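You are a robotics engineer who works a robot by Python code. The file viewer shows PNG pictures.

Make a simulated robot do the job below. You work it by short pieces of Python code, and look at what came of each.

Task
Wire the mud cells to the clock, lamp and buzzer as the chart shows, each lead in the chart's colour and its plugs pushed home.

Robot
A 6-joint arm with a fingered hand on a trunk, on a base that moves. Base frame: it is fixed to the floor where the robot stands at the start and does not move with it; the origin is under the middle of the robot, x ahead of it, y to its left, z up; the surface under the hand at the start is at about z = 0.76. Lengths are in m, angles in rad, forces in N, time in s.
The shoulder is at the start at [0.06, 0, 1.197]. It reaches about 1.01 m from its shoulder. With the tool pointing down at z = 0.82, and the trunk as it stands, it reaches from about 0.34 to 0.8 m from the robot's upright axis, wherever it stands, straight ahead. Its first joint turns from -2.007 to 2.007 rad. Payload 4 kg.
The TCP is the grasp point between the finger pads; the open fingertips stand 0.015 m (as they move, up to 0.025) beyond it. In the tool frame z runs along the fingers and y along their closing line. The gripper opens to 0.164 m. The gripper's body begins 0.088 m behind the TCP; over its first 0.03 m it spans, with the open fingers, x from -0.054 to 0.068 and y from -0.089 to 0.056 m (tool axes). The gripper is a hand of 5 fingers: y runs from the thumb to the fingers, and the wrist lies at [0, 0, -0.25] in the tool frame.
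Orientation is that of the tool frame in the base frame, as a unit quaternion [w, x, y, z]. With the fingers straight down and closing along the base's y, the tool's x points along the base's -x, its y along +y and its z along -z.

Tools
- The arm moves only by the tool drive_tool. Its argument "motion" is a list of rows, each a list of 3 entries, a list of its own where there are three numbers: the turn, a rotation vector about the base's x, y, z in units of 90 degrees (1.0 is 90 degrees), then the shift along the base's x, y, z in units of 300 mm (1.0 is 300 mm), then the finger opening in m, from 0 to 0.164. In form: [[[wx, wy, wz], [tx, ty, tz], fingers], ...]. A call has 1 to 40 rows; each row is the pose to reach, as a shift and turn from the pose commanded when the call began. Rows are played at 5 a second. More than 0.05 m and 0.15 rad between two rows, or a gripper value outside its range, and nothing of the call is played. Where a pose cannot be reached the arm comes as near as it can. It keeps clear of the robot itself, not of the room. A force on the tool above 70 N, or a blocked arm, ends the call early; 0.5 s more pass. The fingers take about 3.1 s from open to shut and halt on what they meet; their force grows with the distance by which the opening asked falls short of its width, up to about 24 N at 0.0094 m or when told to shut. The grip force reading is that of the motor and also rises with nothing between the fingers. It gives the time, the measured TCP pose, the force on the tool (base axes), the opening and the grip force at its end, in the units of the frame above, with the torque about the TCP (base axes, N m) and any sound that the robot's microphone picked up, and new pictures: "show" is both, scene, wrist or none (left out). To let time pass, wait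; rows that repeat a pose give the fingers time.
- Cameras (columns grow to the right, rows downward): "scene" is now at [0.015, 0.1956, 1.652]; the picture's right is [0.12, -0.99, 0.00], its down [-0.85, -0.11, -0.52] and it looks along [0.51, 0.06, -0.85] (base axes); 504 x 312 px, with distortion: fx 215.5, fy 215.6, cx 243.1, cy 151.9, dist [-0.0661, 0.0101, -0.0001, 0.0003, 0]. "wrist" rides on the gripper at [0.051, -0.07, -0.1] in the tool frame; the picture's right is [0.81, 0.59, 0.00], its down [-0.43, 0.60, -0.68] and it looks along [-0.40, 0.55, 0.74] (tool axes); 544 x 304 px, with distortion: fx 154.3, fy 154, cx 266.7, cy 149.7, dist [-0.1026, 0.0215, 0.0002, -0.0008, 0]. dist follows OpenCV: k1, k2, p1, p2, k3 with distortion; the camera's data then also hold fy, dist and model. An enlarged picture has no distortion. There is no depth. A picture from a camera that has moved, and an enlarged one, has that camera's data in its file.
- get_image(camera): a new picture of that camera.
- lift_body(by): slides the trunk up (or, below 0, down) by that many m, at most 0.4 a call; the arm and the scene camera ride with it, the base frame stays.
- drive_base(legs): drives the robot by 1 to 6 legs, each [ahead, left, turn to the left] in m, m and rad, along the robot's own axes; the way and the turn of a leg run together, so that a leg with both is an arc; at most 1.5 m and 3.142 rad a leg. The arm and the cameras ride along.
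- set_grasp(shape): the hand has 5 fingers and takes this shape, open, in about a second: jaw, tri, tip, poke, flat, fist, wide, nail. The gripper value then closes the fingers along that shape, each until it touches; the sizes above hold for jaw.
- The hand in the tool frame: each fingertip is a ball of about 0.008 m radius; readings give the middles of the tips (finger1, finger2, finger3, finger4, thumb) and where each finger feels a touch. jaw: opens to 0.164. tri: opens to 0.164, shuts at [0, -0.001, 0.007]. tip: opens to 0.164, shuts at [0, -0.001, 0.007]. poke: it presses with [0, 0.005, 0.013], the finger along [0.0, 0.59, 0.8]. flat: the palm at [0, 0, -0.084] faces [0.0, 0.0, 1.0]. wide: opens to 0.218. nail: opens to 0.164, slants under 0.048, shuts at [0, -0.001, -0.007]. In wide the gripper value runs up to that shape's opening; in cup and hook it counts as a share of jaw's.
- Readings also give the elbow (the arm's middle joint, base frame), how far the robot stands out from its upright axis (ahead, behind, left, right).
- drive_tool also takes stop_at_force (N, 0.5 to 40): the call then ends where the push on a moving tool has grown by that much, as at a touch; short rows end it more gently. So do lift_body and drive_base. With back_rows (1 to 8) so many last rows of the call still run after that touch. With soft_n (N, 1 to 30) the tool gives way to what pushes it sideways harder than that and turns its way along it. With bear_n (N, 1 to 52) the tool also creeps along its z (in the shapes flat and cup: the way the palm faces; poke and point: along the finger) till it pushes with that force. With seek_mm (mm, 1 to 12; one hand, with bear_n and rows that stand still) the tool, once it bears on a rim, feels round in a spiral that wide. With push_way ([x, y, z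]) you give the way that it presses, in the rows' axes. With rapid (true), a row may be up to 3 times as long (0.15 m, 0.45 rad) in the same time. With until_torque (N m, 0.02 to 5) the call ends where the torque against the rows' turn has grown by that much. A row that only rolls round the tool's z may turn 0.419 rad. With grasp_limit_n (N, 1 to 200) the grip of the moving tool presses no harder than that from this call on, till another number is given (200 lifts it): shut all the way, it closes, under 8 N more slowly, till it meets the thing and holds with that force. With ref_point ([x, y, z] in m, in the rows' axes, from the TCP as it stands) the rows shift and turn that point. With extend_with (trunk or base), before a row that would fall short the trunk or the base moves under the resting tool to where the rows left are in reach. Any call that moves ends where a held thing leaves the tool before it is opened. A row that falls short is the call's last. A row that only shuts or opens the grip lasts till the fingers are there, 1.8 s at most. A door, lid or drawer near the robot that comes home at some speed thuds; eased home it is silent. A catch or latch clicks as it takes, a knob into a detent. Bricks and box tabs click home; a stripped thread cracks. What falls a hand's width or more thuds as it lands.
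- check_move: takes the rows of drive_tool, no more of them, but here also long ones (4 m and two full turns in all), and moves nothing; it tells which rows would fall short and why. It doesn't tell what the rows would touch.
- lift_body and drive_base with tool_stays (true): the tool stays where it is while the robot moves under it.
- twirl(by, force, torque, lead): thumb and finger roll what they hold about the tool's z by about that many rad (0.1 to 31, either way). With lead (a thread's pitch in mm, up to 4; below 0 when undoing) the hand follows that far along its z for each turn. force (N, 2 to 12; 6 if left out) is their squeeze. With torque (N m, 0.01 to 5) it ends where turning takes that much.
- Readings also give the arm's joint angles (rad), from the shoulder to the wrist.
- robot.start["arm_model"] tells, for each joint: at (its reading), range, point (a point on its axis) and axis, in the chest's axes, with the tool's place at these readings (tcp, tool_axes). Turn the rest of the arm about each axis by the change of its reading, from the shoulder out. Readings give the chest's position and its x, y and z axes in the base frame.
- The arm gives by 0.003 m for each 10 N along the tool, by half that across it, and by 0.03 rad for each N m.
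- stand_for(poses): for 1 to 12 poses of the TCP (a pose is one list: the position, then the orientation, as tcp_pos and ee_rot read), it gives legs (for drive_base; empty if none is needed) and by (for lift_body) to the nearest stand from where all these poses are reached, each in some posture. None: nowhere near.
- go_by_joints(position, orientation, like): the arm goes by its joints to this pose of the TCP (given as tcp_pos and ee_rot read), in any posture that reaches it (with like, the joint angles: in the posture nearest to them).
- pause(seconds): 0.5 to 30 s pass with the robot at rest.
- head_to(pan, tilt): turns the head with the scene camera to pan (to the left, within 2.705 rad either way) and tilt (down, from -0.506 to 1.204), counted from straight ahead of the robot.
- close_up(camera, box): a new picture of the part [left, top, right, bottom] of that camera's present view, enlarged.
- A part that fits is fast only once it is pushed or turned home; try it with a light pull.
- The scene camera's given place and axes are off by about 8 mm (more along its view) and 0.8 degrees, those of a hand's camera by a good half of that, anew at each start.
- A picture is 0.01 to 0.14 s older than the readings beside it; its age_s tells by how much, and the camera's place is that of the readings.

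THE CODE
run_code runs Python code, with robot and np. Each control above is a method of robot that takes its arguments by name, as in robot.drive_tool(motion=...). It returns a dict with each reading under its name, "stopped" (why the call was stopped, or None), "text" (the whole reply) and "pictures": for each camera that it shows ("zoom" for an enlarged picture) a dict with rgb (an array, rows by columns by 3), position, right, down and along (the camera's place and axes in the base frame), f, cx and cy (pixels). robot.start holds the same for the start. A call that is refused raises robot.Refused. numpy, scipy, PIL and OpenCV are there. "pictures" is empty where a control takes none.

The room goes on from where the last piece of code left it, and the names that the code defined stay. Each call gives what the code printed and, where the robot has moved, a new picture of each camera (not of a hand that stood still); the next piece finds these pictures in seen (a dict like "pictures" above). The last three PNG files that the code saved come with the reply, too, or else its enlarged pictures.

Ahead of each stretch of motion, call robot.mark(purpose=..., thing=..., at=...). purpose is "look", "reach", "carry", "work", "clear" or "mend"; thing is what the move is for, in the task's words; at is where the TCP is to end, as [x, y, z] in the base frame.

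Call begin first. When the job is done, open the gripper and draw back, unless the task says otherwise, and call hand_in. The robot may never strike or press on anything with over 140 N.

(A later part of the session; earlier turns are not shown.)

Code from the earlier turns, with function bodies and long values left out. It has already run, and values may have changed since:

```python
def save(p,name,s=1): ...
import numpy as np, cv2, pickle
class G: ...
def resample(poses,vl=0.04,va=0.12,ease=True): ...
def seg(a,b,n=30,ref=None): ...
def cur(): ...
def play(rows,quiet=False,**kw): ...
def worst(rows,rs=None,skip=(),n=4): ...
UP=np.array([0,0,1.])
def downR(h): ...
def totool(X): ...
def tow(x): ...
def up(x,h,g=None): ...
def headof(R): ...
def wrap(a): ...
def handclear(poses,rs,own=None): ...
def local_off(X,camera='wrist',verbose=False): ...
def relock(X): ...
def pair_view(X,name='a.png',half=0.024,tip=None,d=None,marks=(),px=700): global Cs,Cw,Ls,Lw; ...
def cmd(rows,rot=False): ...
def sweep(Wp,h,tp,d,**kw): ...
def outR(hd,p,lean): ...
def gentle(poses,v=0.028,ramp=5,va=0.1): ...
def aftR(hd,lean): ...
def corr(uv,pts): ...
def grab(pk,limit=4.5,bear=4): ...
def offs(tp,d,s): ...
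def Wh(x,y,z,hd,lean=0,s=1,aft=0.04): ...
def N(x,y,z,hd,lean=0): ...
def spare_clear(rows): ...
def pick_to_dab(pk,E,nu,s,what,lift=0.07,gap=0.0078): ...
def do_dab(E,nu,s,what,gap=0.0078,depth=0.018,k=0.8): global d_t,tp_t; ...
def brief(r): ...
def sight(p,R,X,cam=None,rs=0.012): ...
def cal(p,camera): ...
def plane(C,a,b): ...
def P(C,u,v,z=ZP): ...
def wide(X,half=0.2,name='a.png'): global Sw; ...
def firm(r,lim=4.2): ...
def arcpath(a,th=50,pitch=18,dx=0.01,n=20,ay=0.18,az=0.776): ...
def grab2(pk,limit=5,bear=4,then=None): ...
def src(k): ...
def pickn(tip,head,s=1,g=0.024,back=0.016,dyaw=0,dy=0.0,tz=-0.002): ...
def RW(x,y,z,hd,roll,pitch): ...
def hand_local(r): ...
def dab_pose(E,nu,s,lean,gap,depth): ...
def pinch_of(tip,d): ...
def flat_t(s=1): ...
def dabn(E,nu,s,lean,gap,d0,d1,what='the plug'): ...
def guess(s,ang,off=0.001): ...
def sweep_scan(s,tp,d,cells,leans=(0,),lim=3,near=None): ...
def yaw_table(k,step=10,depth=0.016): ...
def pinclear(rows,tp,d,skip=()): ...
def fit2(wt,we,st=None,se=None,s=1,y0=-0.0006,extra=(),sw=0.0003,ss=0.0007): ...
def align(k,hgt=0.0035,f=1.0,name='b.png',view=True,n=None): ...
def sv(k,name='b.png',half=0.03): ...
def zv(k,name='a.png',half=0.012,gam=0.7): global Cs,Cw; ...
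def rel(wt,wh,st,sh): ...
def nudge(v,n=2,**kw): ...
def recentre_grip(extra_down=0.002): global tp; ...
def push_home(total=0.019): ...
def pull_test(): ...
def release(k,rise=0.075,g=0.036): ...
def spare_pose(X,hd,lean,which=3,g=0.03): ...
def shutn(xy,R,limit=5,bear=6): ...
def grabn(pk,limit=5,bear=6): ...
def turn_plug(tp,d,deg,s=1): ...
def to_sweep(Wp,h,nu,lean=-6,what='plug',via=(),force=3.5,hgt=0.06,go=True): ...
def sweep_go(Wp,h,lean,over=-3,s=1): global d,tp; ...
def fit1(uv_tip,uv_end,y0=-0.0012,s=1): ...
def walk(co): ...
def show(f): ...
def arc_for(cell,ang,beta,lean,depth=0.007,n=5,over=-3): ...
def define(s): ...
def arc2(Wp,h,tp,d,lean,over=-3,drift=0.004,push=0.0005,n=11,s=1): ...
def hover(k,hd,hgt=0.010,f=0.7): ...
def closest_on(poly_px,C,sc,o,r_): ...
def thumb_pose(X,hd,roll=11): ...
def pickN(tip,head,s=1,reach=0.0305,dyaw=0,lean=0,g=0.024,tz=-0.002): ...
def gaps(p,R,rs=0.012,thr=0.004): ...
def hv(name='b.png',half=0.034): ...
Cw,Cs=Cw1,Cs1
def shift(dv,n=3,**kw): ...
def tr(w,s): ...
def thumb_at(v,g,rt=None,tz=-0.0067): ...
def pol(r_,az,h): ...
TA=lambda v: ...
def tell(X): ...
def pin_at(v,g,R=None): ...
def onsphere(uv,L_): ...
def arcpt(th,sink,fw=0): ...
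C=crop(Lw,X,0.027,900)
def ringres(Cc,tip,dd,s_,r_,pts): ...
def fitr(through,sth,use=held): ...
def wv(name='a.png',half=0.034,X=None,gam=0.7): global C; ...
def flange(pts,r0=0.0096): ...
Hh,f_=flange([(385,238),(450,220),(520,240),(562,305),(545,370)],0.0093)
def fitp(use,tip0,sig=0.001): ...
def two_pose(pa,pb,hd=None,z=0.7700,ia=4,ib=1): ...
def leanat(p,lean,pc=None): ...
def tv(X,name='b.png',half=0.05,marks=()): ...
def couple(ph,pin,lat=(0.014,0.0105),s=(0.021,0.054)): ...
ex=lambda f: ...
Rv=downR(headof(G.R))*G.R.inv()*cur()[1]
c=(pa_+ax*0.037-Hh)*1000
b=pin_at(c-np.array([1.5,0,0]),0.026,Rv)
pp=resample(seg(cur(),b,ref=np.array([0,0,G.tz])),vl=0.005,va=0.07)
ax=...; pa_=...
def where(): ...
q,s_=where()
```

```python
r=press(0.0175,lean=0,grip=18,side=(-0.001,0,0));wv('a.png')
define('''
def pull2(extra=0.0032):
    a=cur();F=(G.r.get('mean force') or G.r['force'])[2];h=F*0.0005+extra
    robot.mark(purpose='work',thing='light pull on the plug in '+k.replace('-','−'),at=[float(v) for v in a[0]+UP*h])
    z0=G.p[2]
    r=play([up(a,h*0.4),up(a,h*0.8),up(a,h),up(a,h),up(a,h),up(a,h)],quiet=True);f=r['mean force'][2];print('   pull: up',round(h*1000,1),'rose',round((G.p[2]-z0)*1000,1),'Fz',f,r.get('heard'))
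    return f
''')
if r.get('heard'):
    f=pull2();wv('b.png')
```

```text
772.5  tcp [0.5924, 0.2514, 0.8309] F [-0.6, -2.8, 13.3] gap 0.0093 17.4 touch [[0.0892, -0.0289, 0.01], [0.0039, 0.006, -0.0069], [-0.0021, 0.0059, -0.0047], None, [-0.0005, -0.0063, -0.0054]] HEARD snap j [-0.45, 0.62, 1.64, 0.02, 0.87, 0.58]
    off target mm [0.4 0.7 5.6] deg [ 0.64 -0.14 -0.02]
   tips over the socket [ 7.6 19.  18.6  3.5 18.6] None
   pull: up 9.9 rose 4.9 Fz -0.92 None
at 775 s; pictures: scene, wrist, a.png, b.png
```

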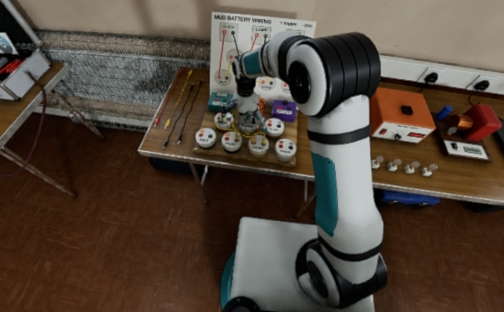

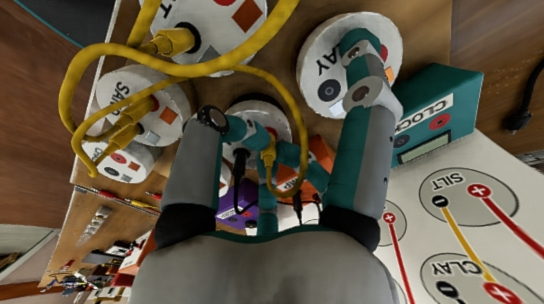

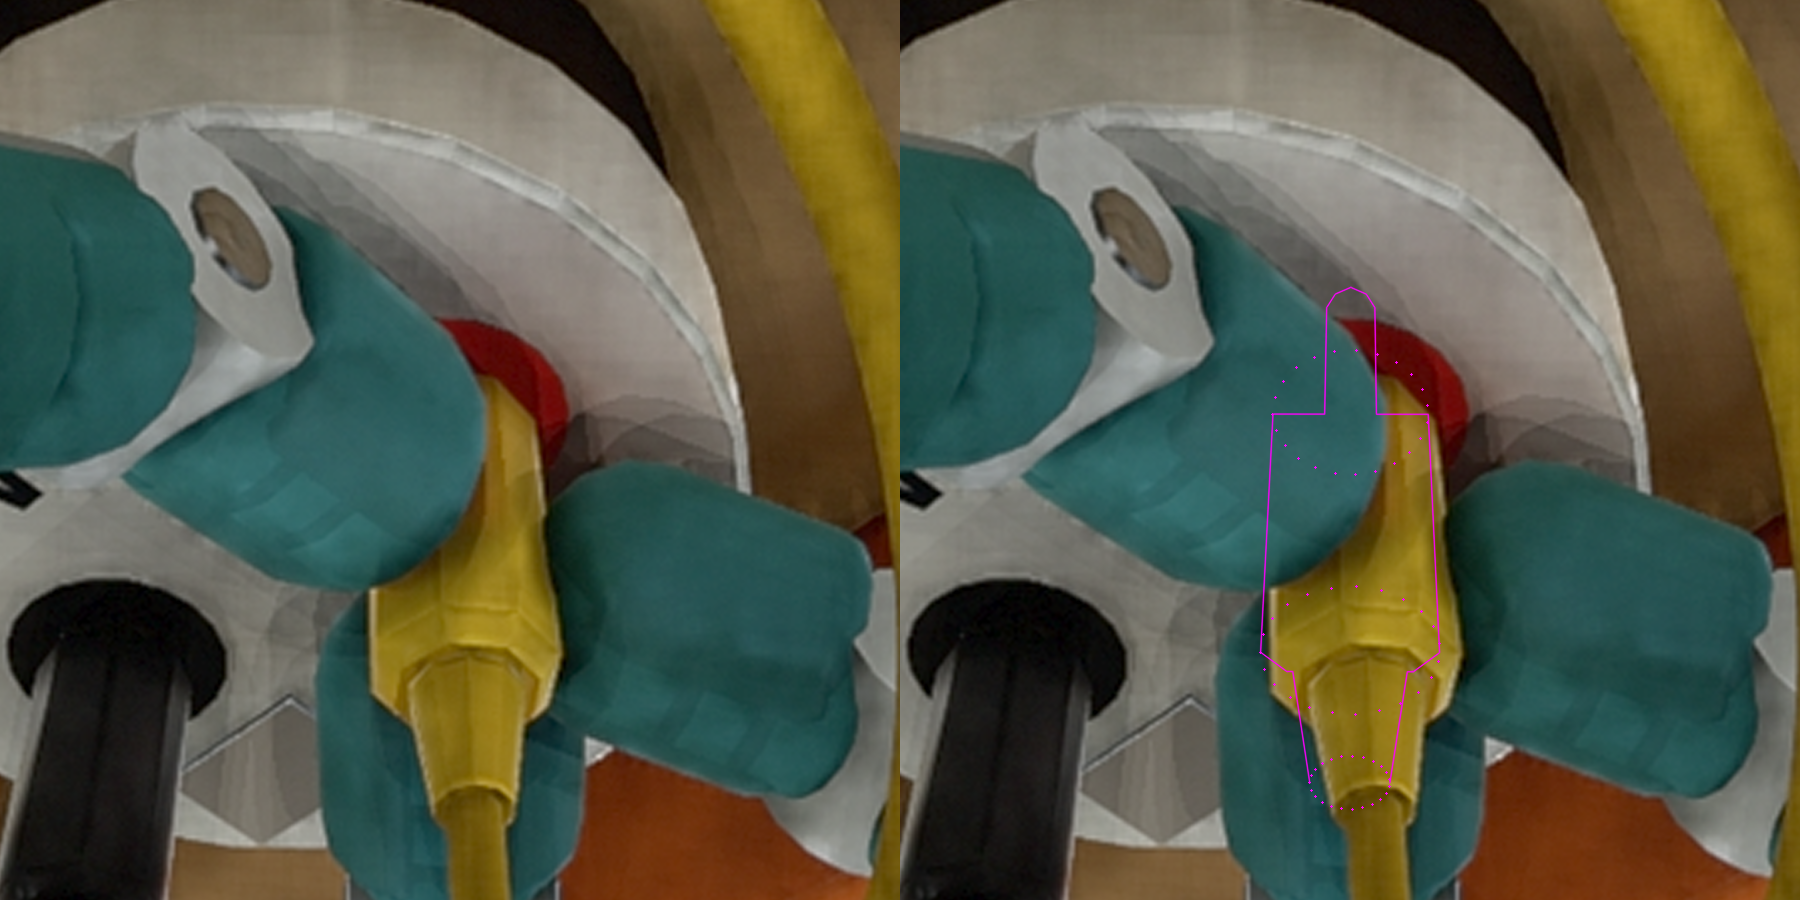

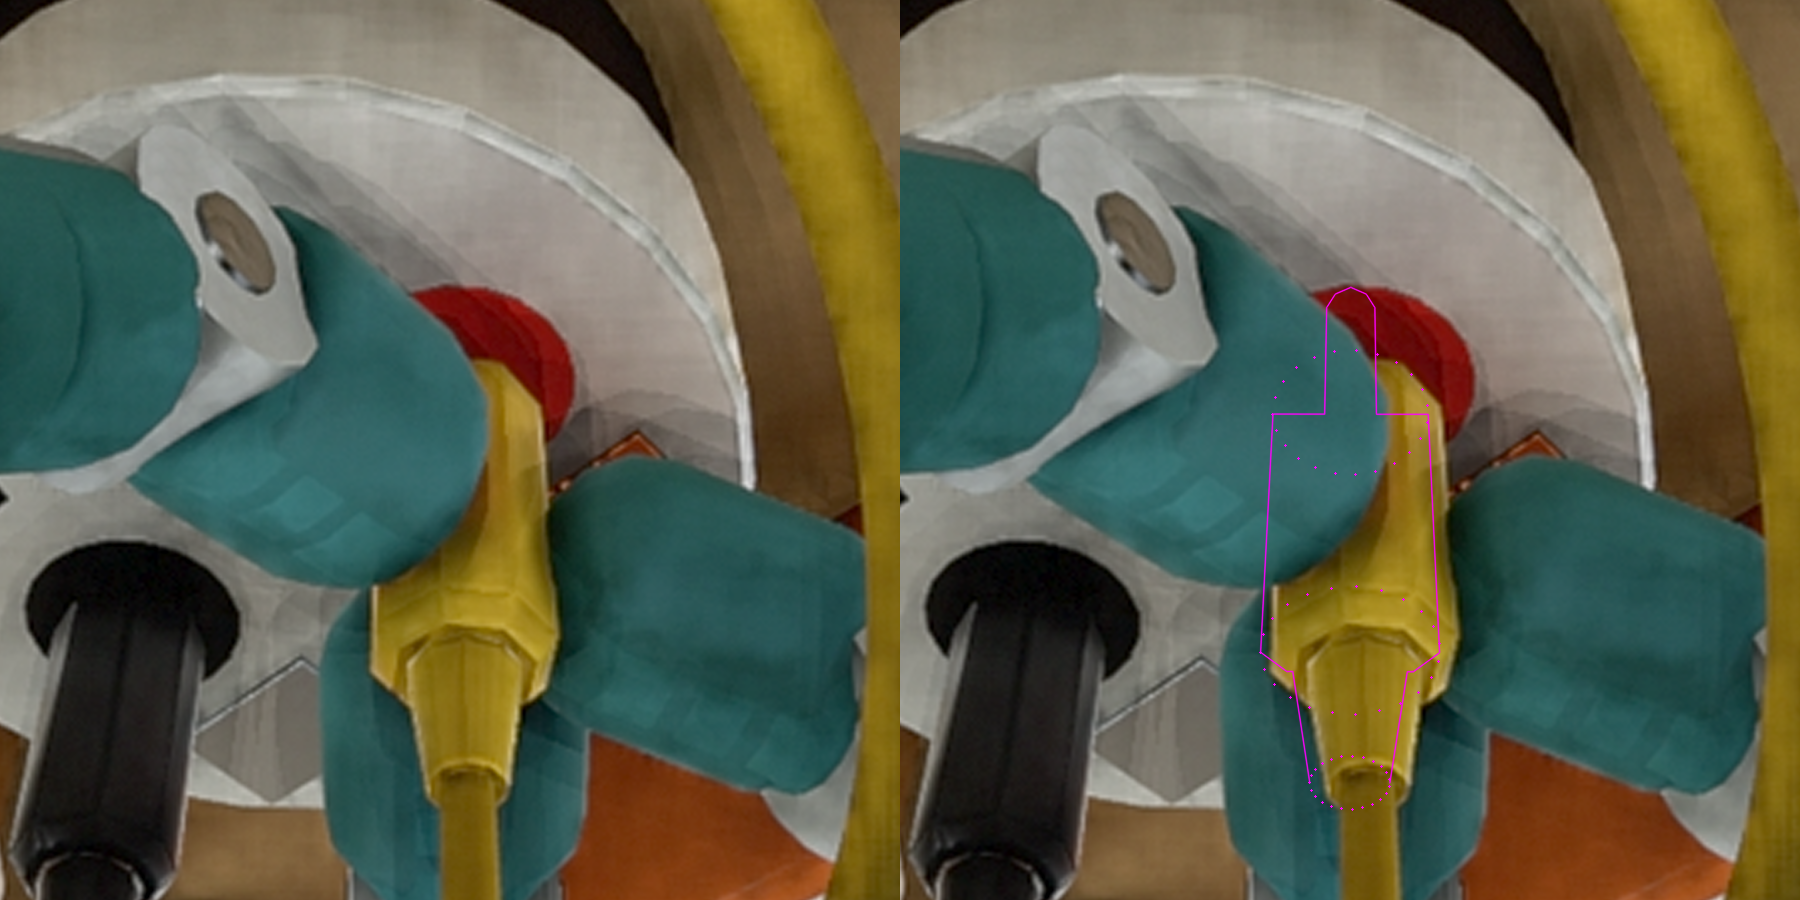

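```python
r=press(0.0125,lean=-3.5,grip=18,stop=17,side=(0.0,0.0004,0));wv('a.png')
```

```text
776.3  tcp [0.5937, 0.2509, 0.8304] F [-3.0, -3.2, 11.6] gap 0.0092 18.3 touch [None, [0.0025, 0.0056, -0.0081], [-0.0009, 0.006, -0.0031], None, [-0.0002, -0.0062, -0.0043]]  j [-0.44, 0.61, 1.67, 0.07, 0.83, 0.53]
    off target mm [ 1.6 -0.7  7.7] deg [-0.1  -0.17 -0.11]
   tips over the socket [ 9.9 19.3 17.1 -1.4 18. ] None
at 776 s; pictures: scene, wrist, a.png
```

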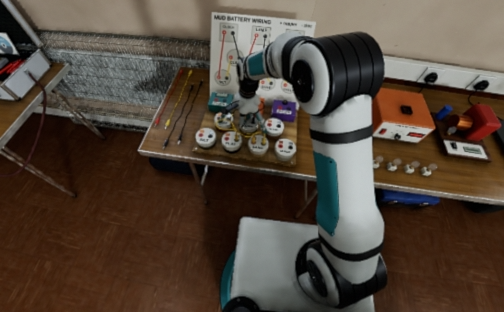

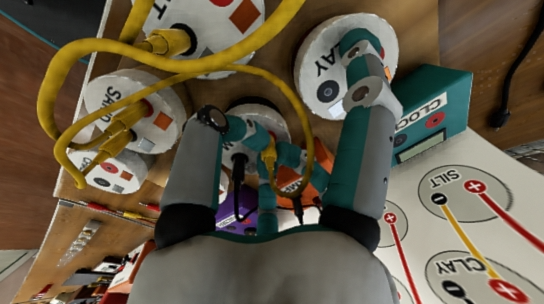

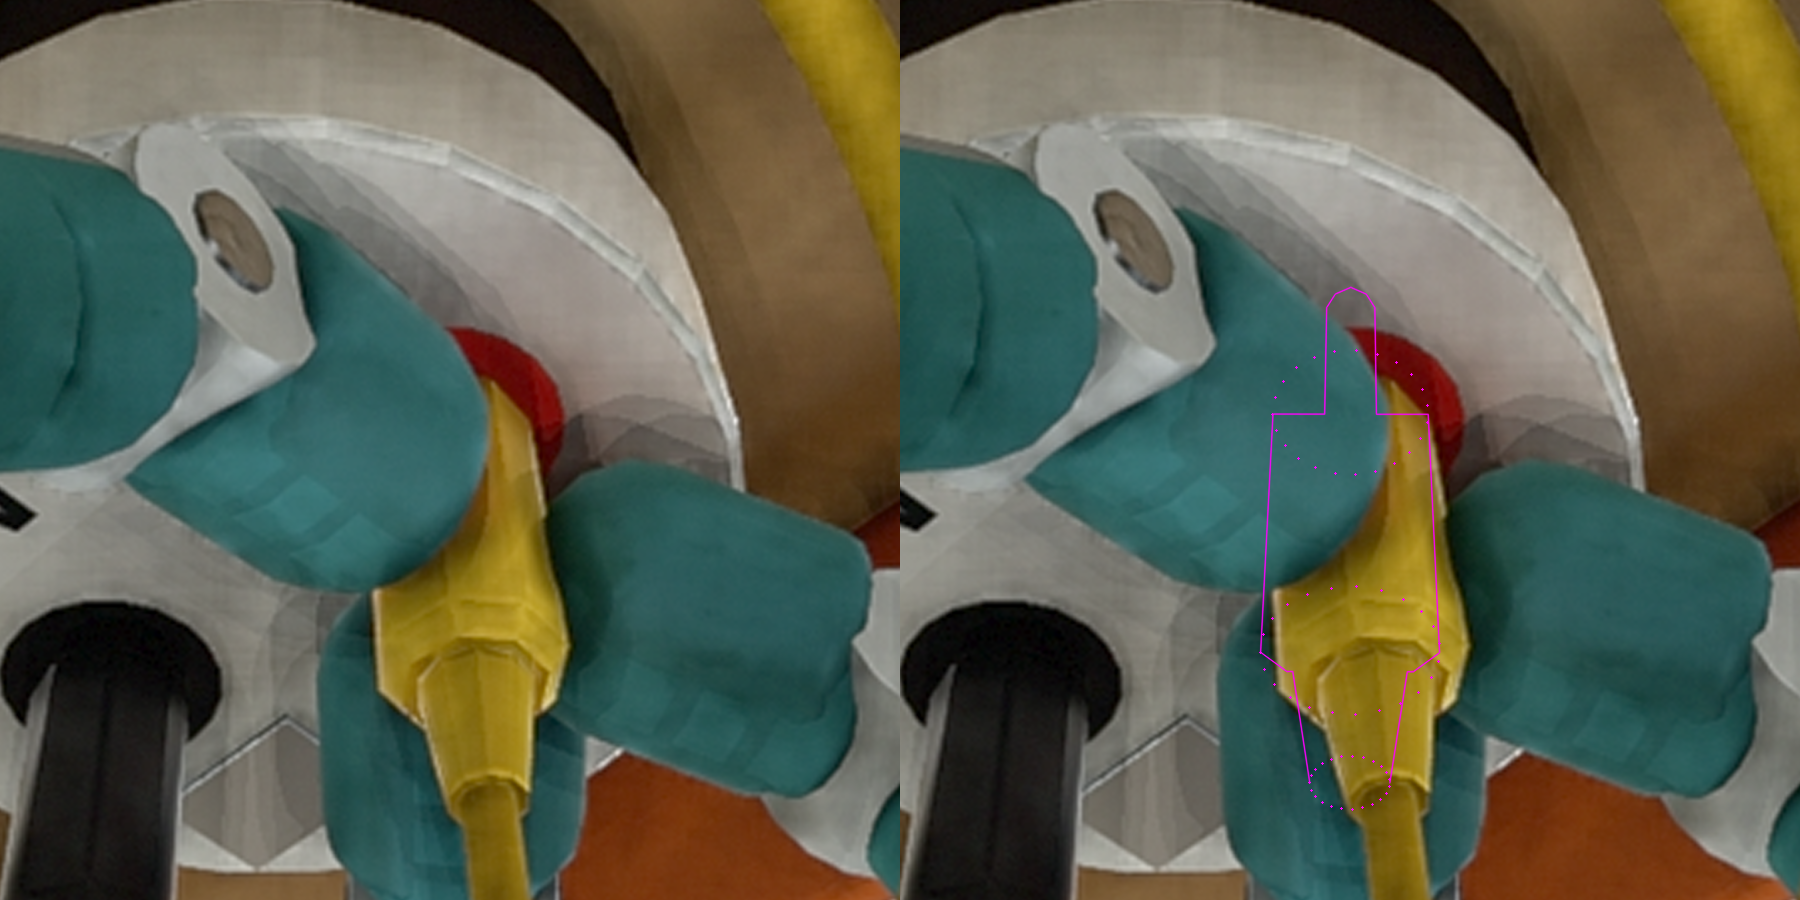

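```python
a=cur();dv=np.array([-0.0016,-0.0013,0])
r=play([(a[0]+dv*f-UP*z,a[1],0.0) for f,z in ((0.7,0.0005),(1,0.002),(1,0.0035),(1,0.0045),(1,0.0045),(1,0.0045))],grasp_limit_n=22,stop_at_force=12)
print(((tow(G.tips)[:,2]-0.821)*1000).round(1),r.get('mean force'));wv('a.png')
```

```text
777.7  tcp [0.592, 0.2504, 0.83] F [0.1, 0.2, 16.7] gap 0.0092 22.0 touch [None, [0.0036, 0.0061, -0.006], [-0.0012, 0.0064, -0.0028], None, [0.0011, -0.0063, -0.0036]]  j [-0.44, 0.6, 1.67, 0.07, 0.82, 0.52]
    off target mm [ 1.5  0.1 11.8] deg [ 0.05 -0.36  0.21]
[ 9.7 18.9 16.2 -2.1 17.5] [-0.39, -0.38, 17.23]
at 778 s; pictures: scene, wrist, a.png
```

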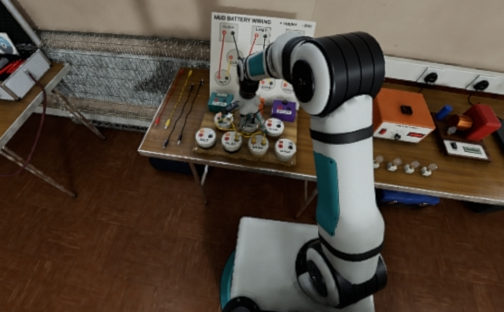

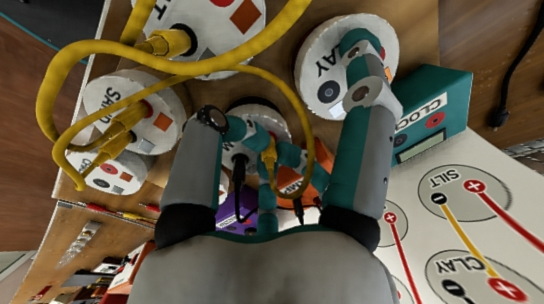

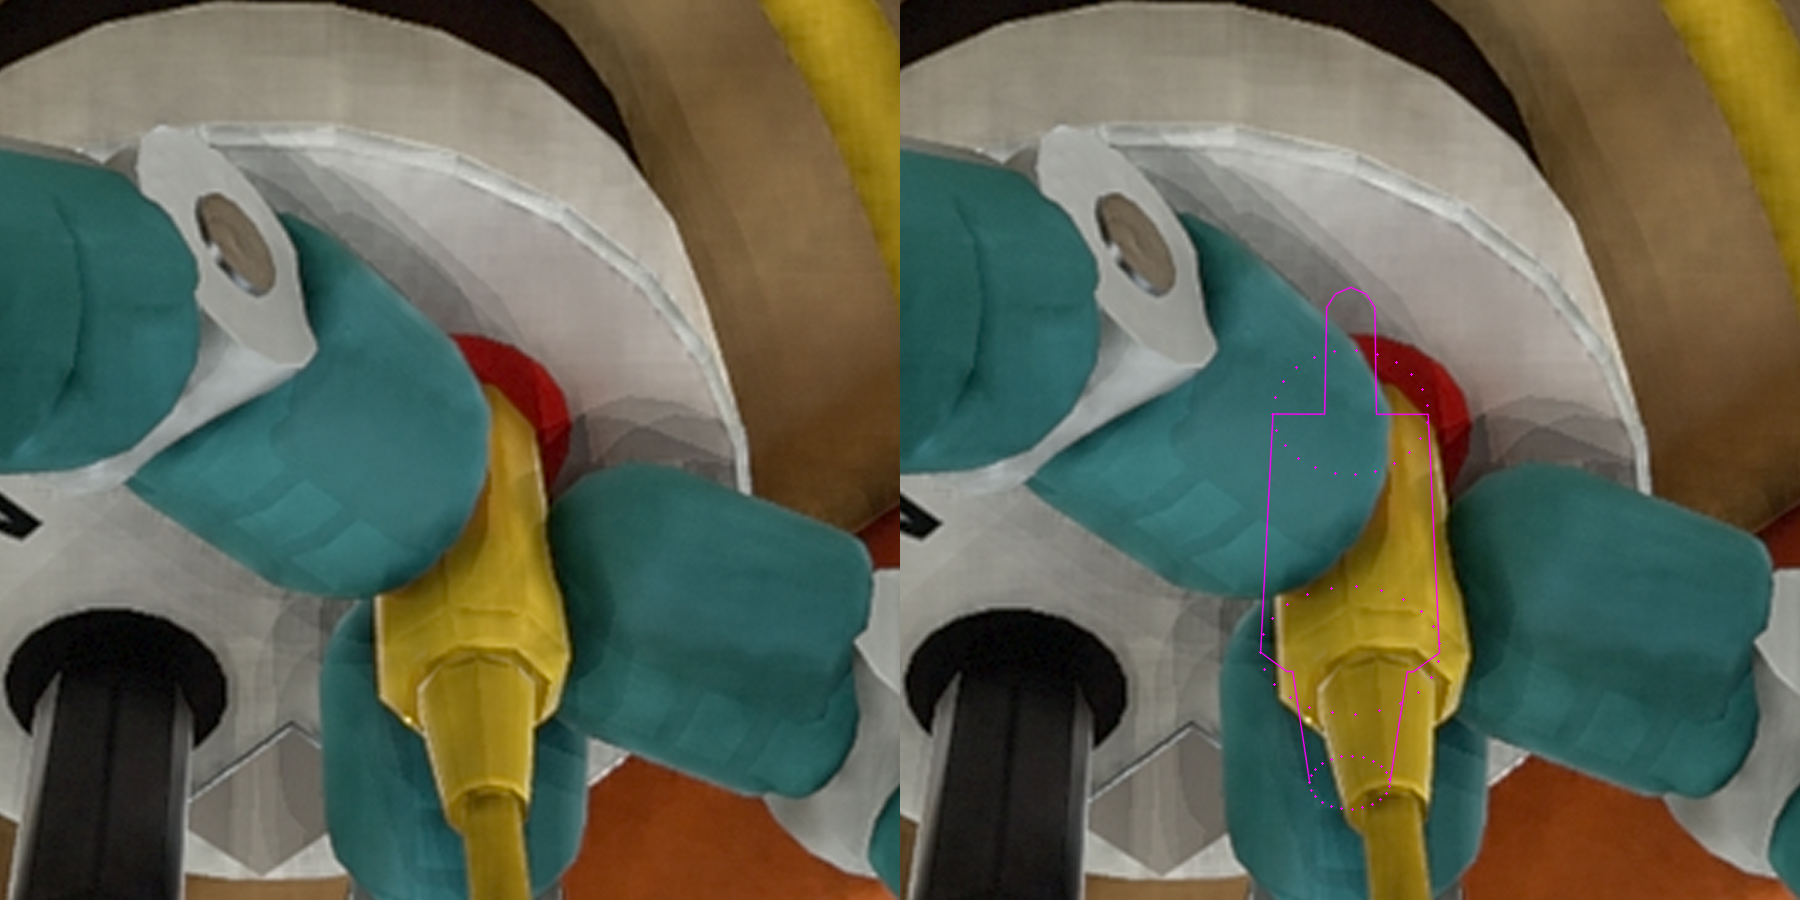

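```python
define('''
def pull3(want=2.0,first=0.45,most=0.02):
    """eases the push off and goes on in small steps till the pull is felt"""
    F=(G.r.get('mean force') or G.r['force'])[2];tot=0;h=max(0.001,F*first/1000);log=[]
    robot.mark(purpose='work',thing='light pull on the plug in '+k.replace('-','−'),at=[float(v) for v in G.p+UP*0.002])
    z0=G.p[2]
    while tot<most:
        a=cur();r=play(([up(a,h*0.55)] if h>0.003 else [])+[up(a,h)]*3,quiet=True);tot+=h;f=r['mean force'][2] if r.get('mean force') else r['force'][2]
        log.append((round(tot*1000,1),round(f,1),round((G.p[2]-z0)*1000,1)))
        if f<-want or G.p[2]-z0>0.0062: break
        h=float(np.clip((f+want+0.6)*0.00055,0.0011,0.004))
    print('   pull (up, Fz, rose)',log,r.get('heard'));return f
''')
f=pull3();wv('a.png')
```

```text
pull (up, Fz, rose) [(7.8, 4.3, np.float64(0.5)), (11.5, 0.3, np.float64(1.9)), (13.1, 0.2, np.float64(2.4)), (14.7, -1.3, np.float64(2.1)), (15.8, -1.4, np.float64(3.5)), (16.9, -1.1, np.float64(5.3)), (18.0, -1.4, np.float64(5.0)), (19.1, 0.5, np.float64(8.1))] None
at 785 s; pictures: scene, wrist, a.png
```

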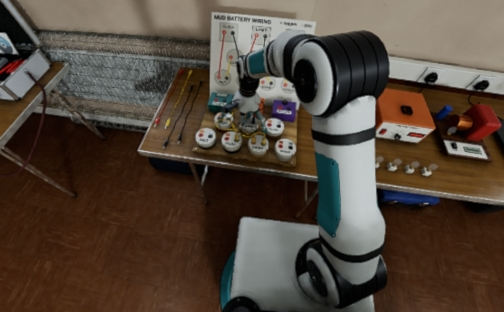

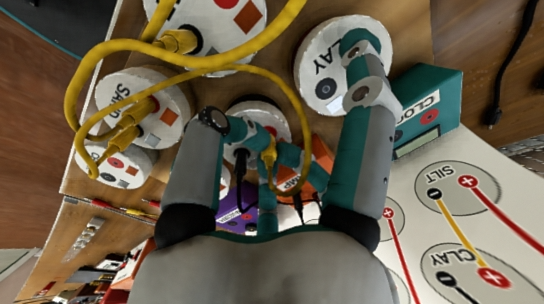

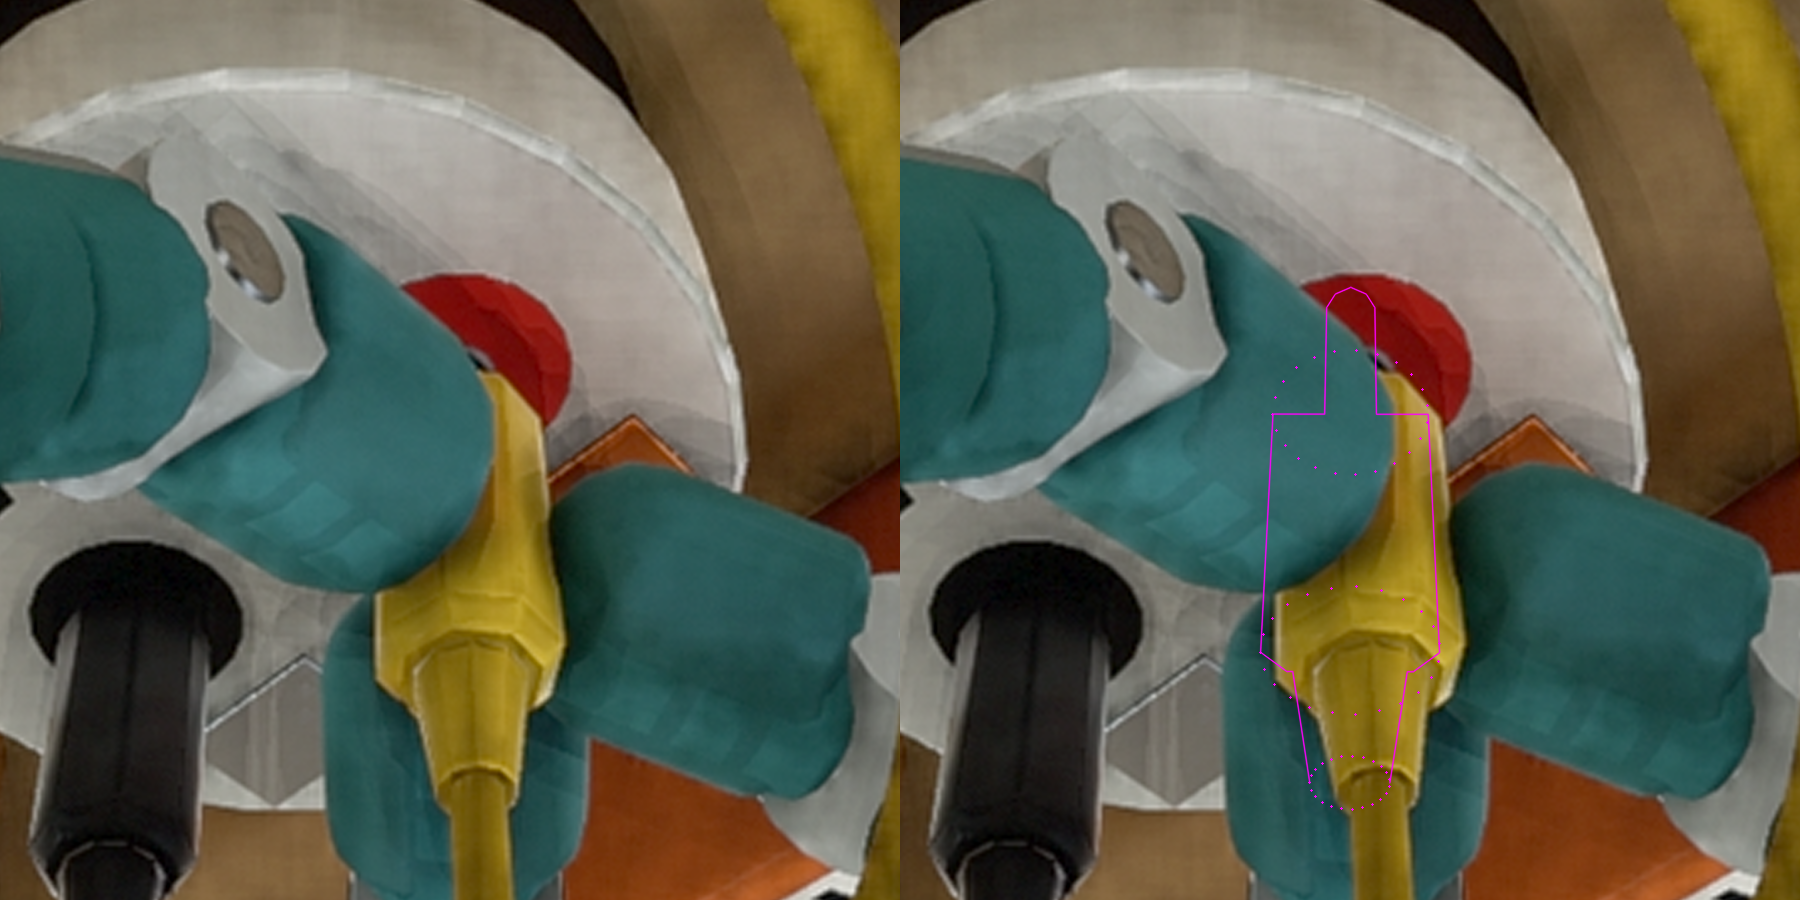

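```python
a=cur()
robot.mark(purpose='mend',thing='plug in LOAM +: lift it clear to press again',at=[float(v) for v in a[0]+UP*0.008])
r=play([up(a,0.003),up(a,0.006),up(a,0.0075),up(a,0.0075)]);print(((tow(G.tips)[:,2]-0.821)*1000).round(1))
r=press(0.0255,lean=0,grip=20,stop=16);wv('a.png')
```

```text
785.6  tcp [0.5902, 0.2497, 0.8435] F [3.3, -1.3, 0.9] gap 0.0067 21.7 touch [None, [0.0029, 0.0067, -0.0055], [-0.0017, 0.007, -0.0022], None, [0.0002, -0.0051, -0.0069]] HEARD pop j [-0.44, 0.58, 1.68, 0.07, 0.85, 0.53]
    off target mm [-0.3 -0.6 -1.2] deg [-0.26 -0.17  0.05]
[22.8 31.7 30.2 12.  28.3]
788.8 STOP stopped in row 13: the force on the tool changed by as much as was ask tcp [0.5912, 0.2501, 0.8305] F [1.5, -0.7, 2.5] gap 0.0089 19.7 touch [None, [0.0027, 0.0075, -0.0076], [-0.0022, 0.0056, -0.0036], None, [-0.0004, -0.0048, -0.0063]] HEARD snap j [-0.44, 0.6, 1.68, 0.07, 0.83, 0.53]
    off target mm [ 0.7 -0.2 11.3] deg [-0.35 -0.25  0.21]
   tips over the socket [ 9.6 18.  17.2 -1.  17.4] None
at 789 s; pictures: scene, wrist, a.png
```

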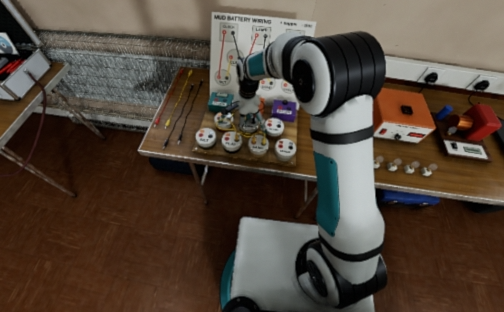

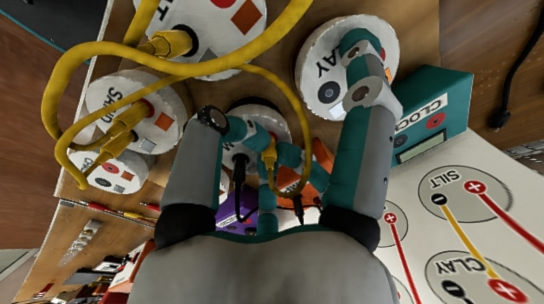

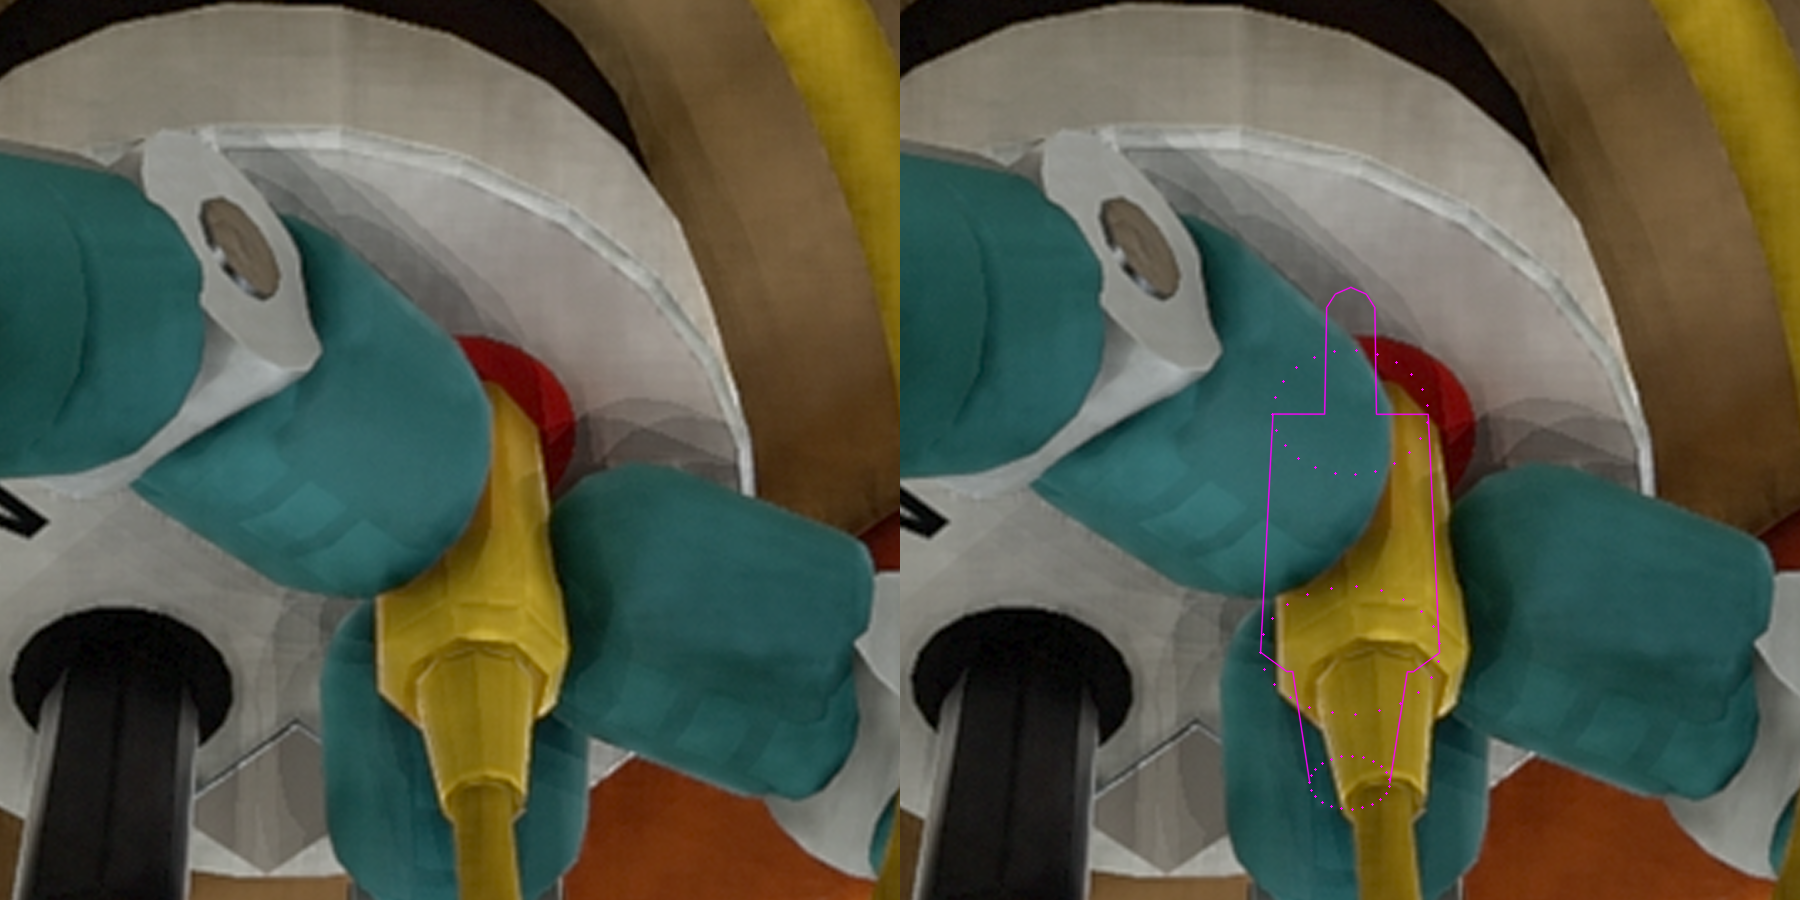

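```python
define('''
def pull3(want=2.0,first=0.4,rise=0.0028):
    """eases the push off and goes on in small steps till the pull is felt"""
    F=(G.r.get('mean force') or G.r['force'])[2];tot=0;h=max(0.0015,F*first/1000);log=[]
    robot.mark(purpose='work',thing='light pull on the plug in '+k.replace('-','−'),at=[float(v) for v in G.p+UP*0.002])
    z0=G.p[2]+max(0,F)*0.0001
    for i in range(5):
        a=cur();r=play(([up(a,h*0.55)] if h>0.003 else [])+[up(a,h)]*3,quiet=True);tot+=h;f=r['mean force'][2] if r.get('mean force') else r['force'][2]
        log.append((round(tot*1000,1),round(f,1),round(float(G.p[2]-z0)*1000,1)))
        if f<-want or G.p[2]-z0>rise: break
        h=float(np.clip((f+want+0.4)*0.0005,0.001,0.003))
    print('   pull (up, Fz, rose)',log,r.get('heard'));return f
''')
f=pull3();wv('a.png')
```

```text
pull (up, Fz, rose) [(1.5, -0.1, 0.1), (2.7, 0.1, -0.4), (3.9, 0.1, -0.1), (5.2, -0.1, 0.0), (6.3, -1.9, 0.9)] None
at 793 s; pictures: scene, wrist, a.png
```

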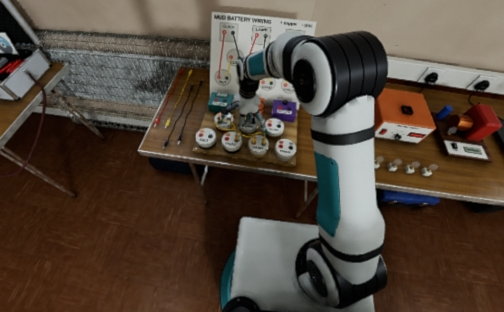

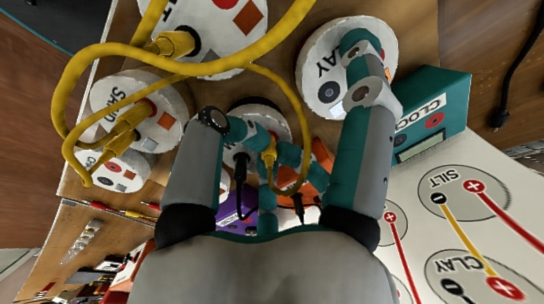

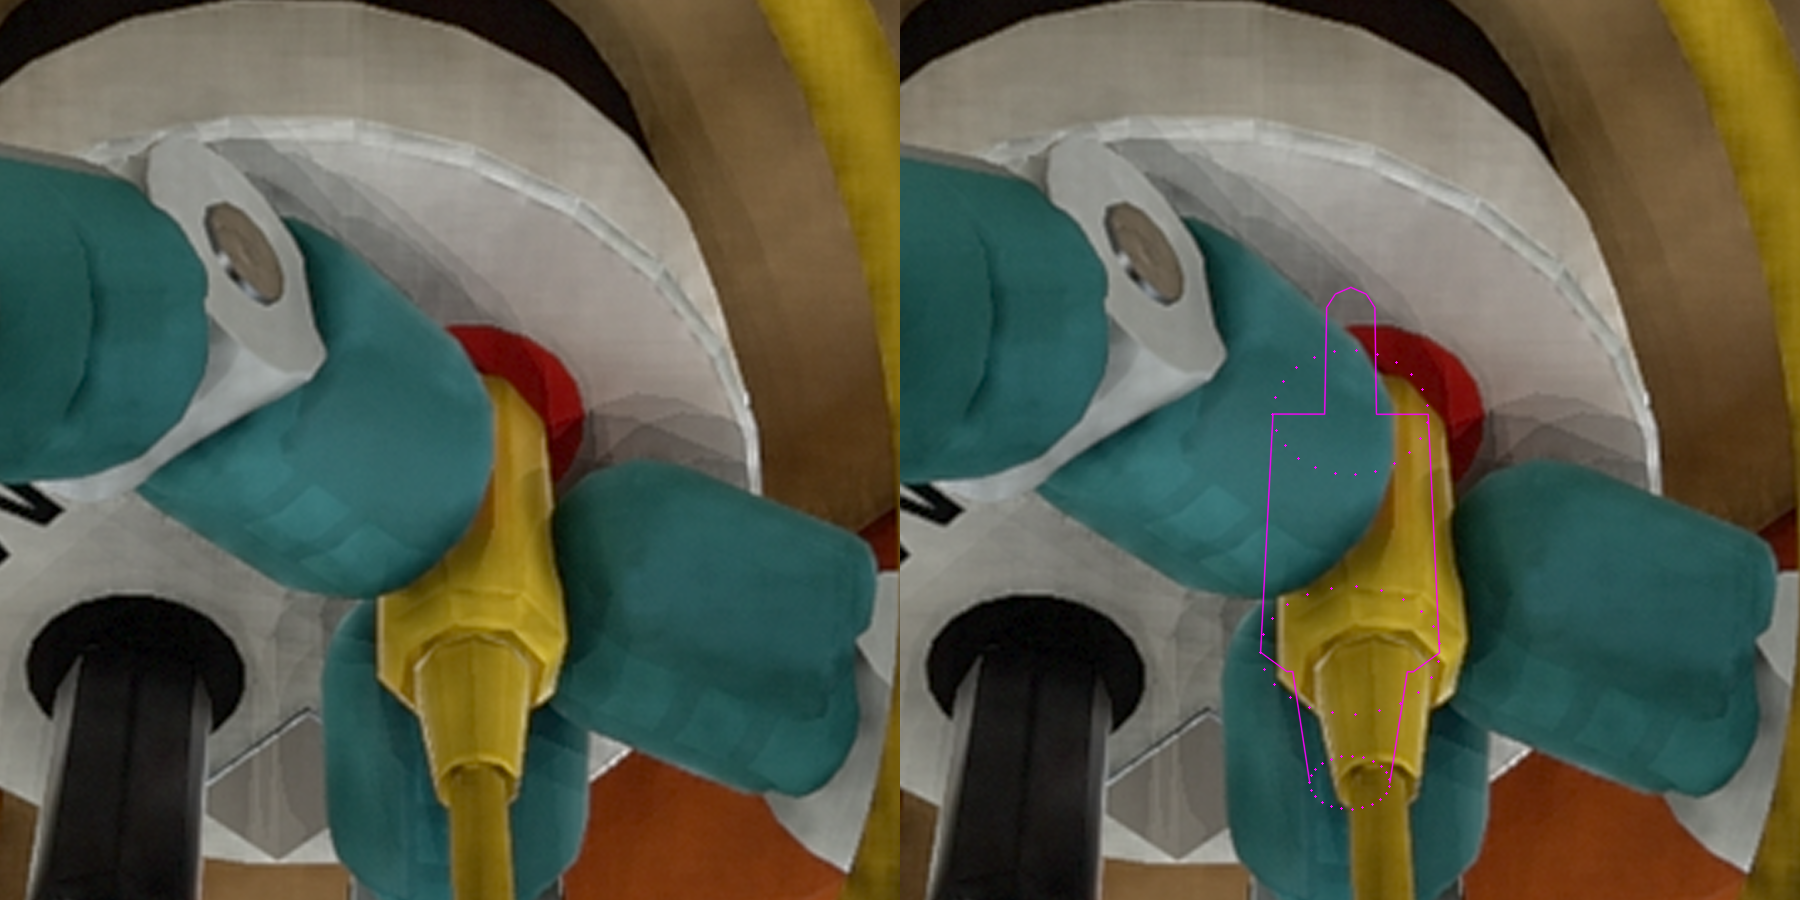

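```python
define('''
def reseat(h=0.0095):
    a=cur();robot.mark(purpose='work',thing='push the plug home in '+k.replace('-','−'),at=[float(v) for v in G.p])
    r=play([up(a,-h*f) for f in (0.4,0.75,1,1,1)],quiet=True);print('   reseat',r.get('mean force'),r.get('heard'));return r
''')
r=reseat();wv('b.png')
r=letgo(to=(-0.02,-0.04,0.13))
wide((0.58,0.16,0.83),0.24,'a.png')
```

```text
reseat [2.27, -0.67, 9.31] None
797.1  tcp [0.5693, 0.2101, 0.9601] F [-0.7, 0.6, 0.2] gap 0.0357 0.0 touch None  j [-0.41, 0.36, 1.68, 0.0, 1.1, 0.55]
    off target mm [-1.9  0.  -1. ] deg [ 0.09  0.08 -0.17]
at 797 s; pictures: scene, wrist, b.png, a.png
```

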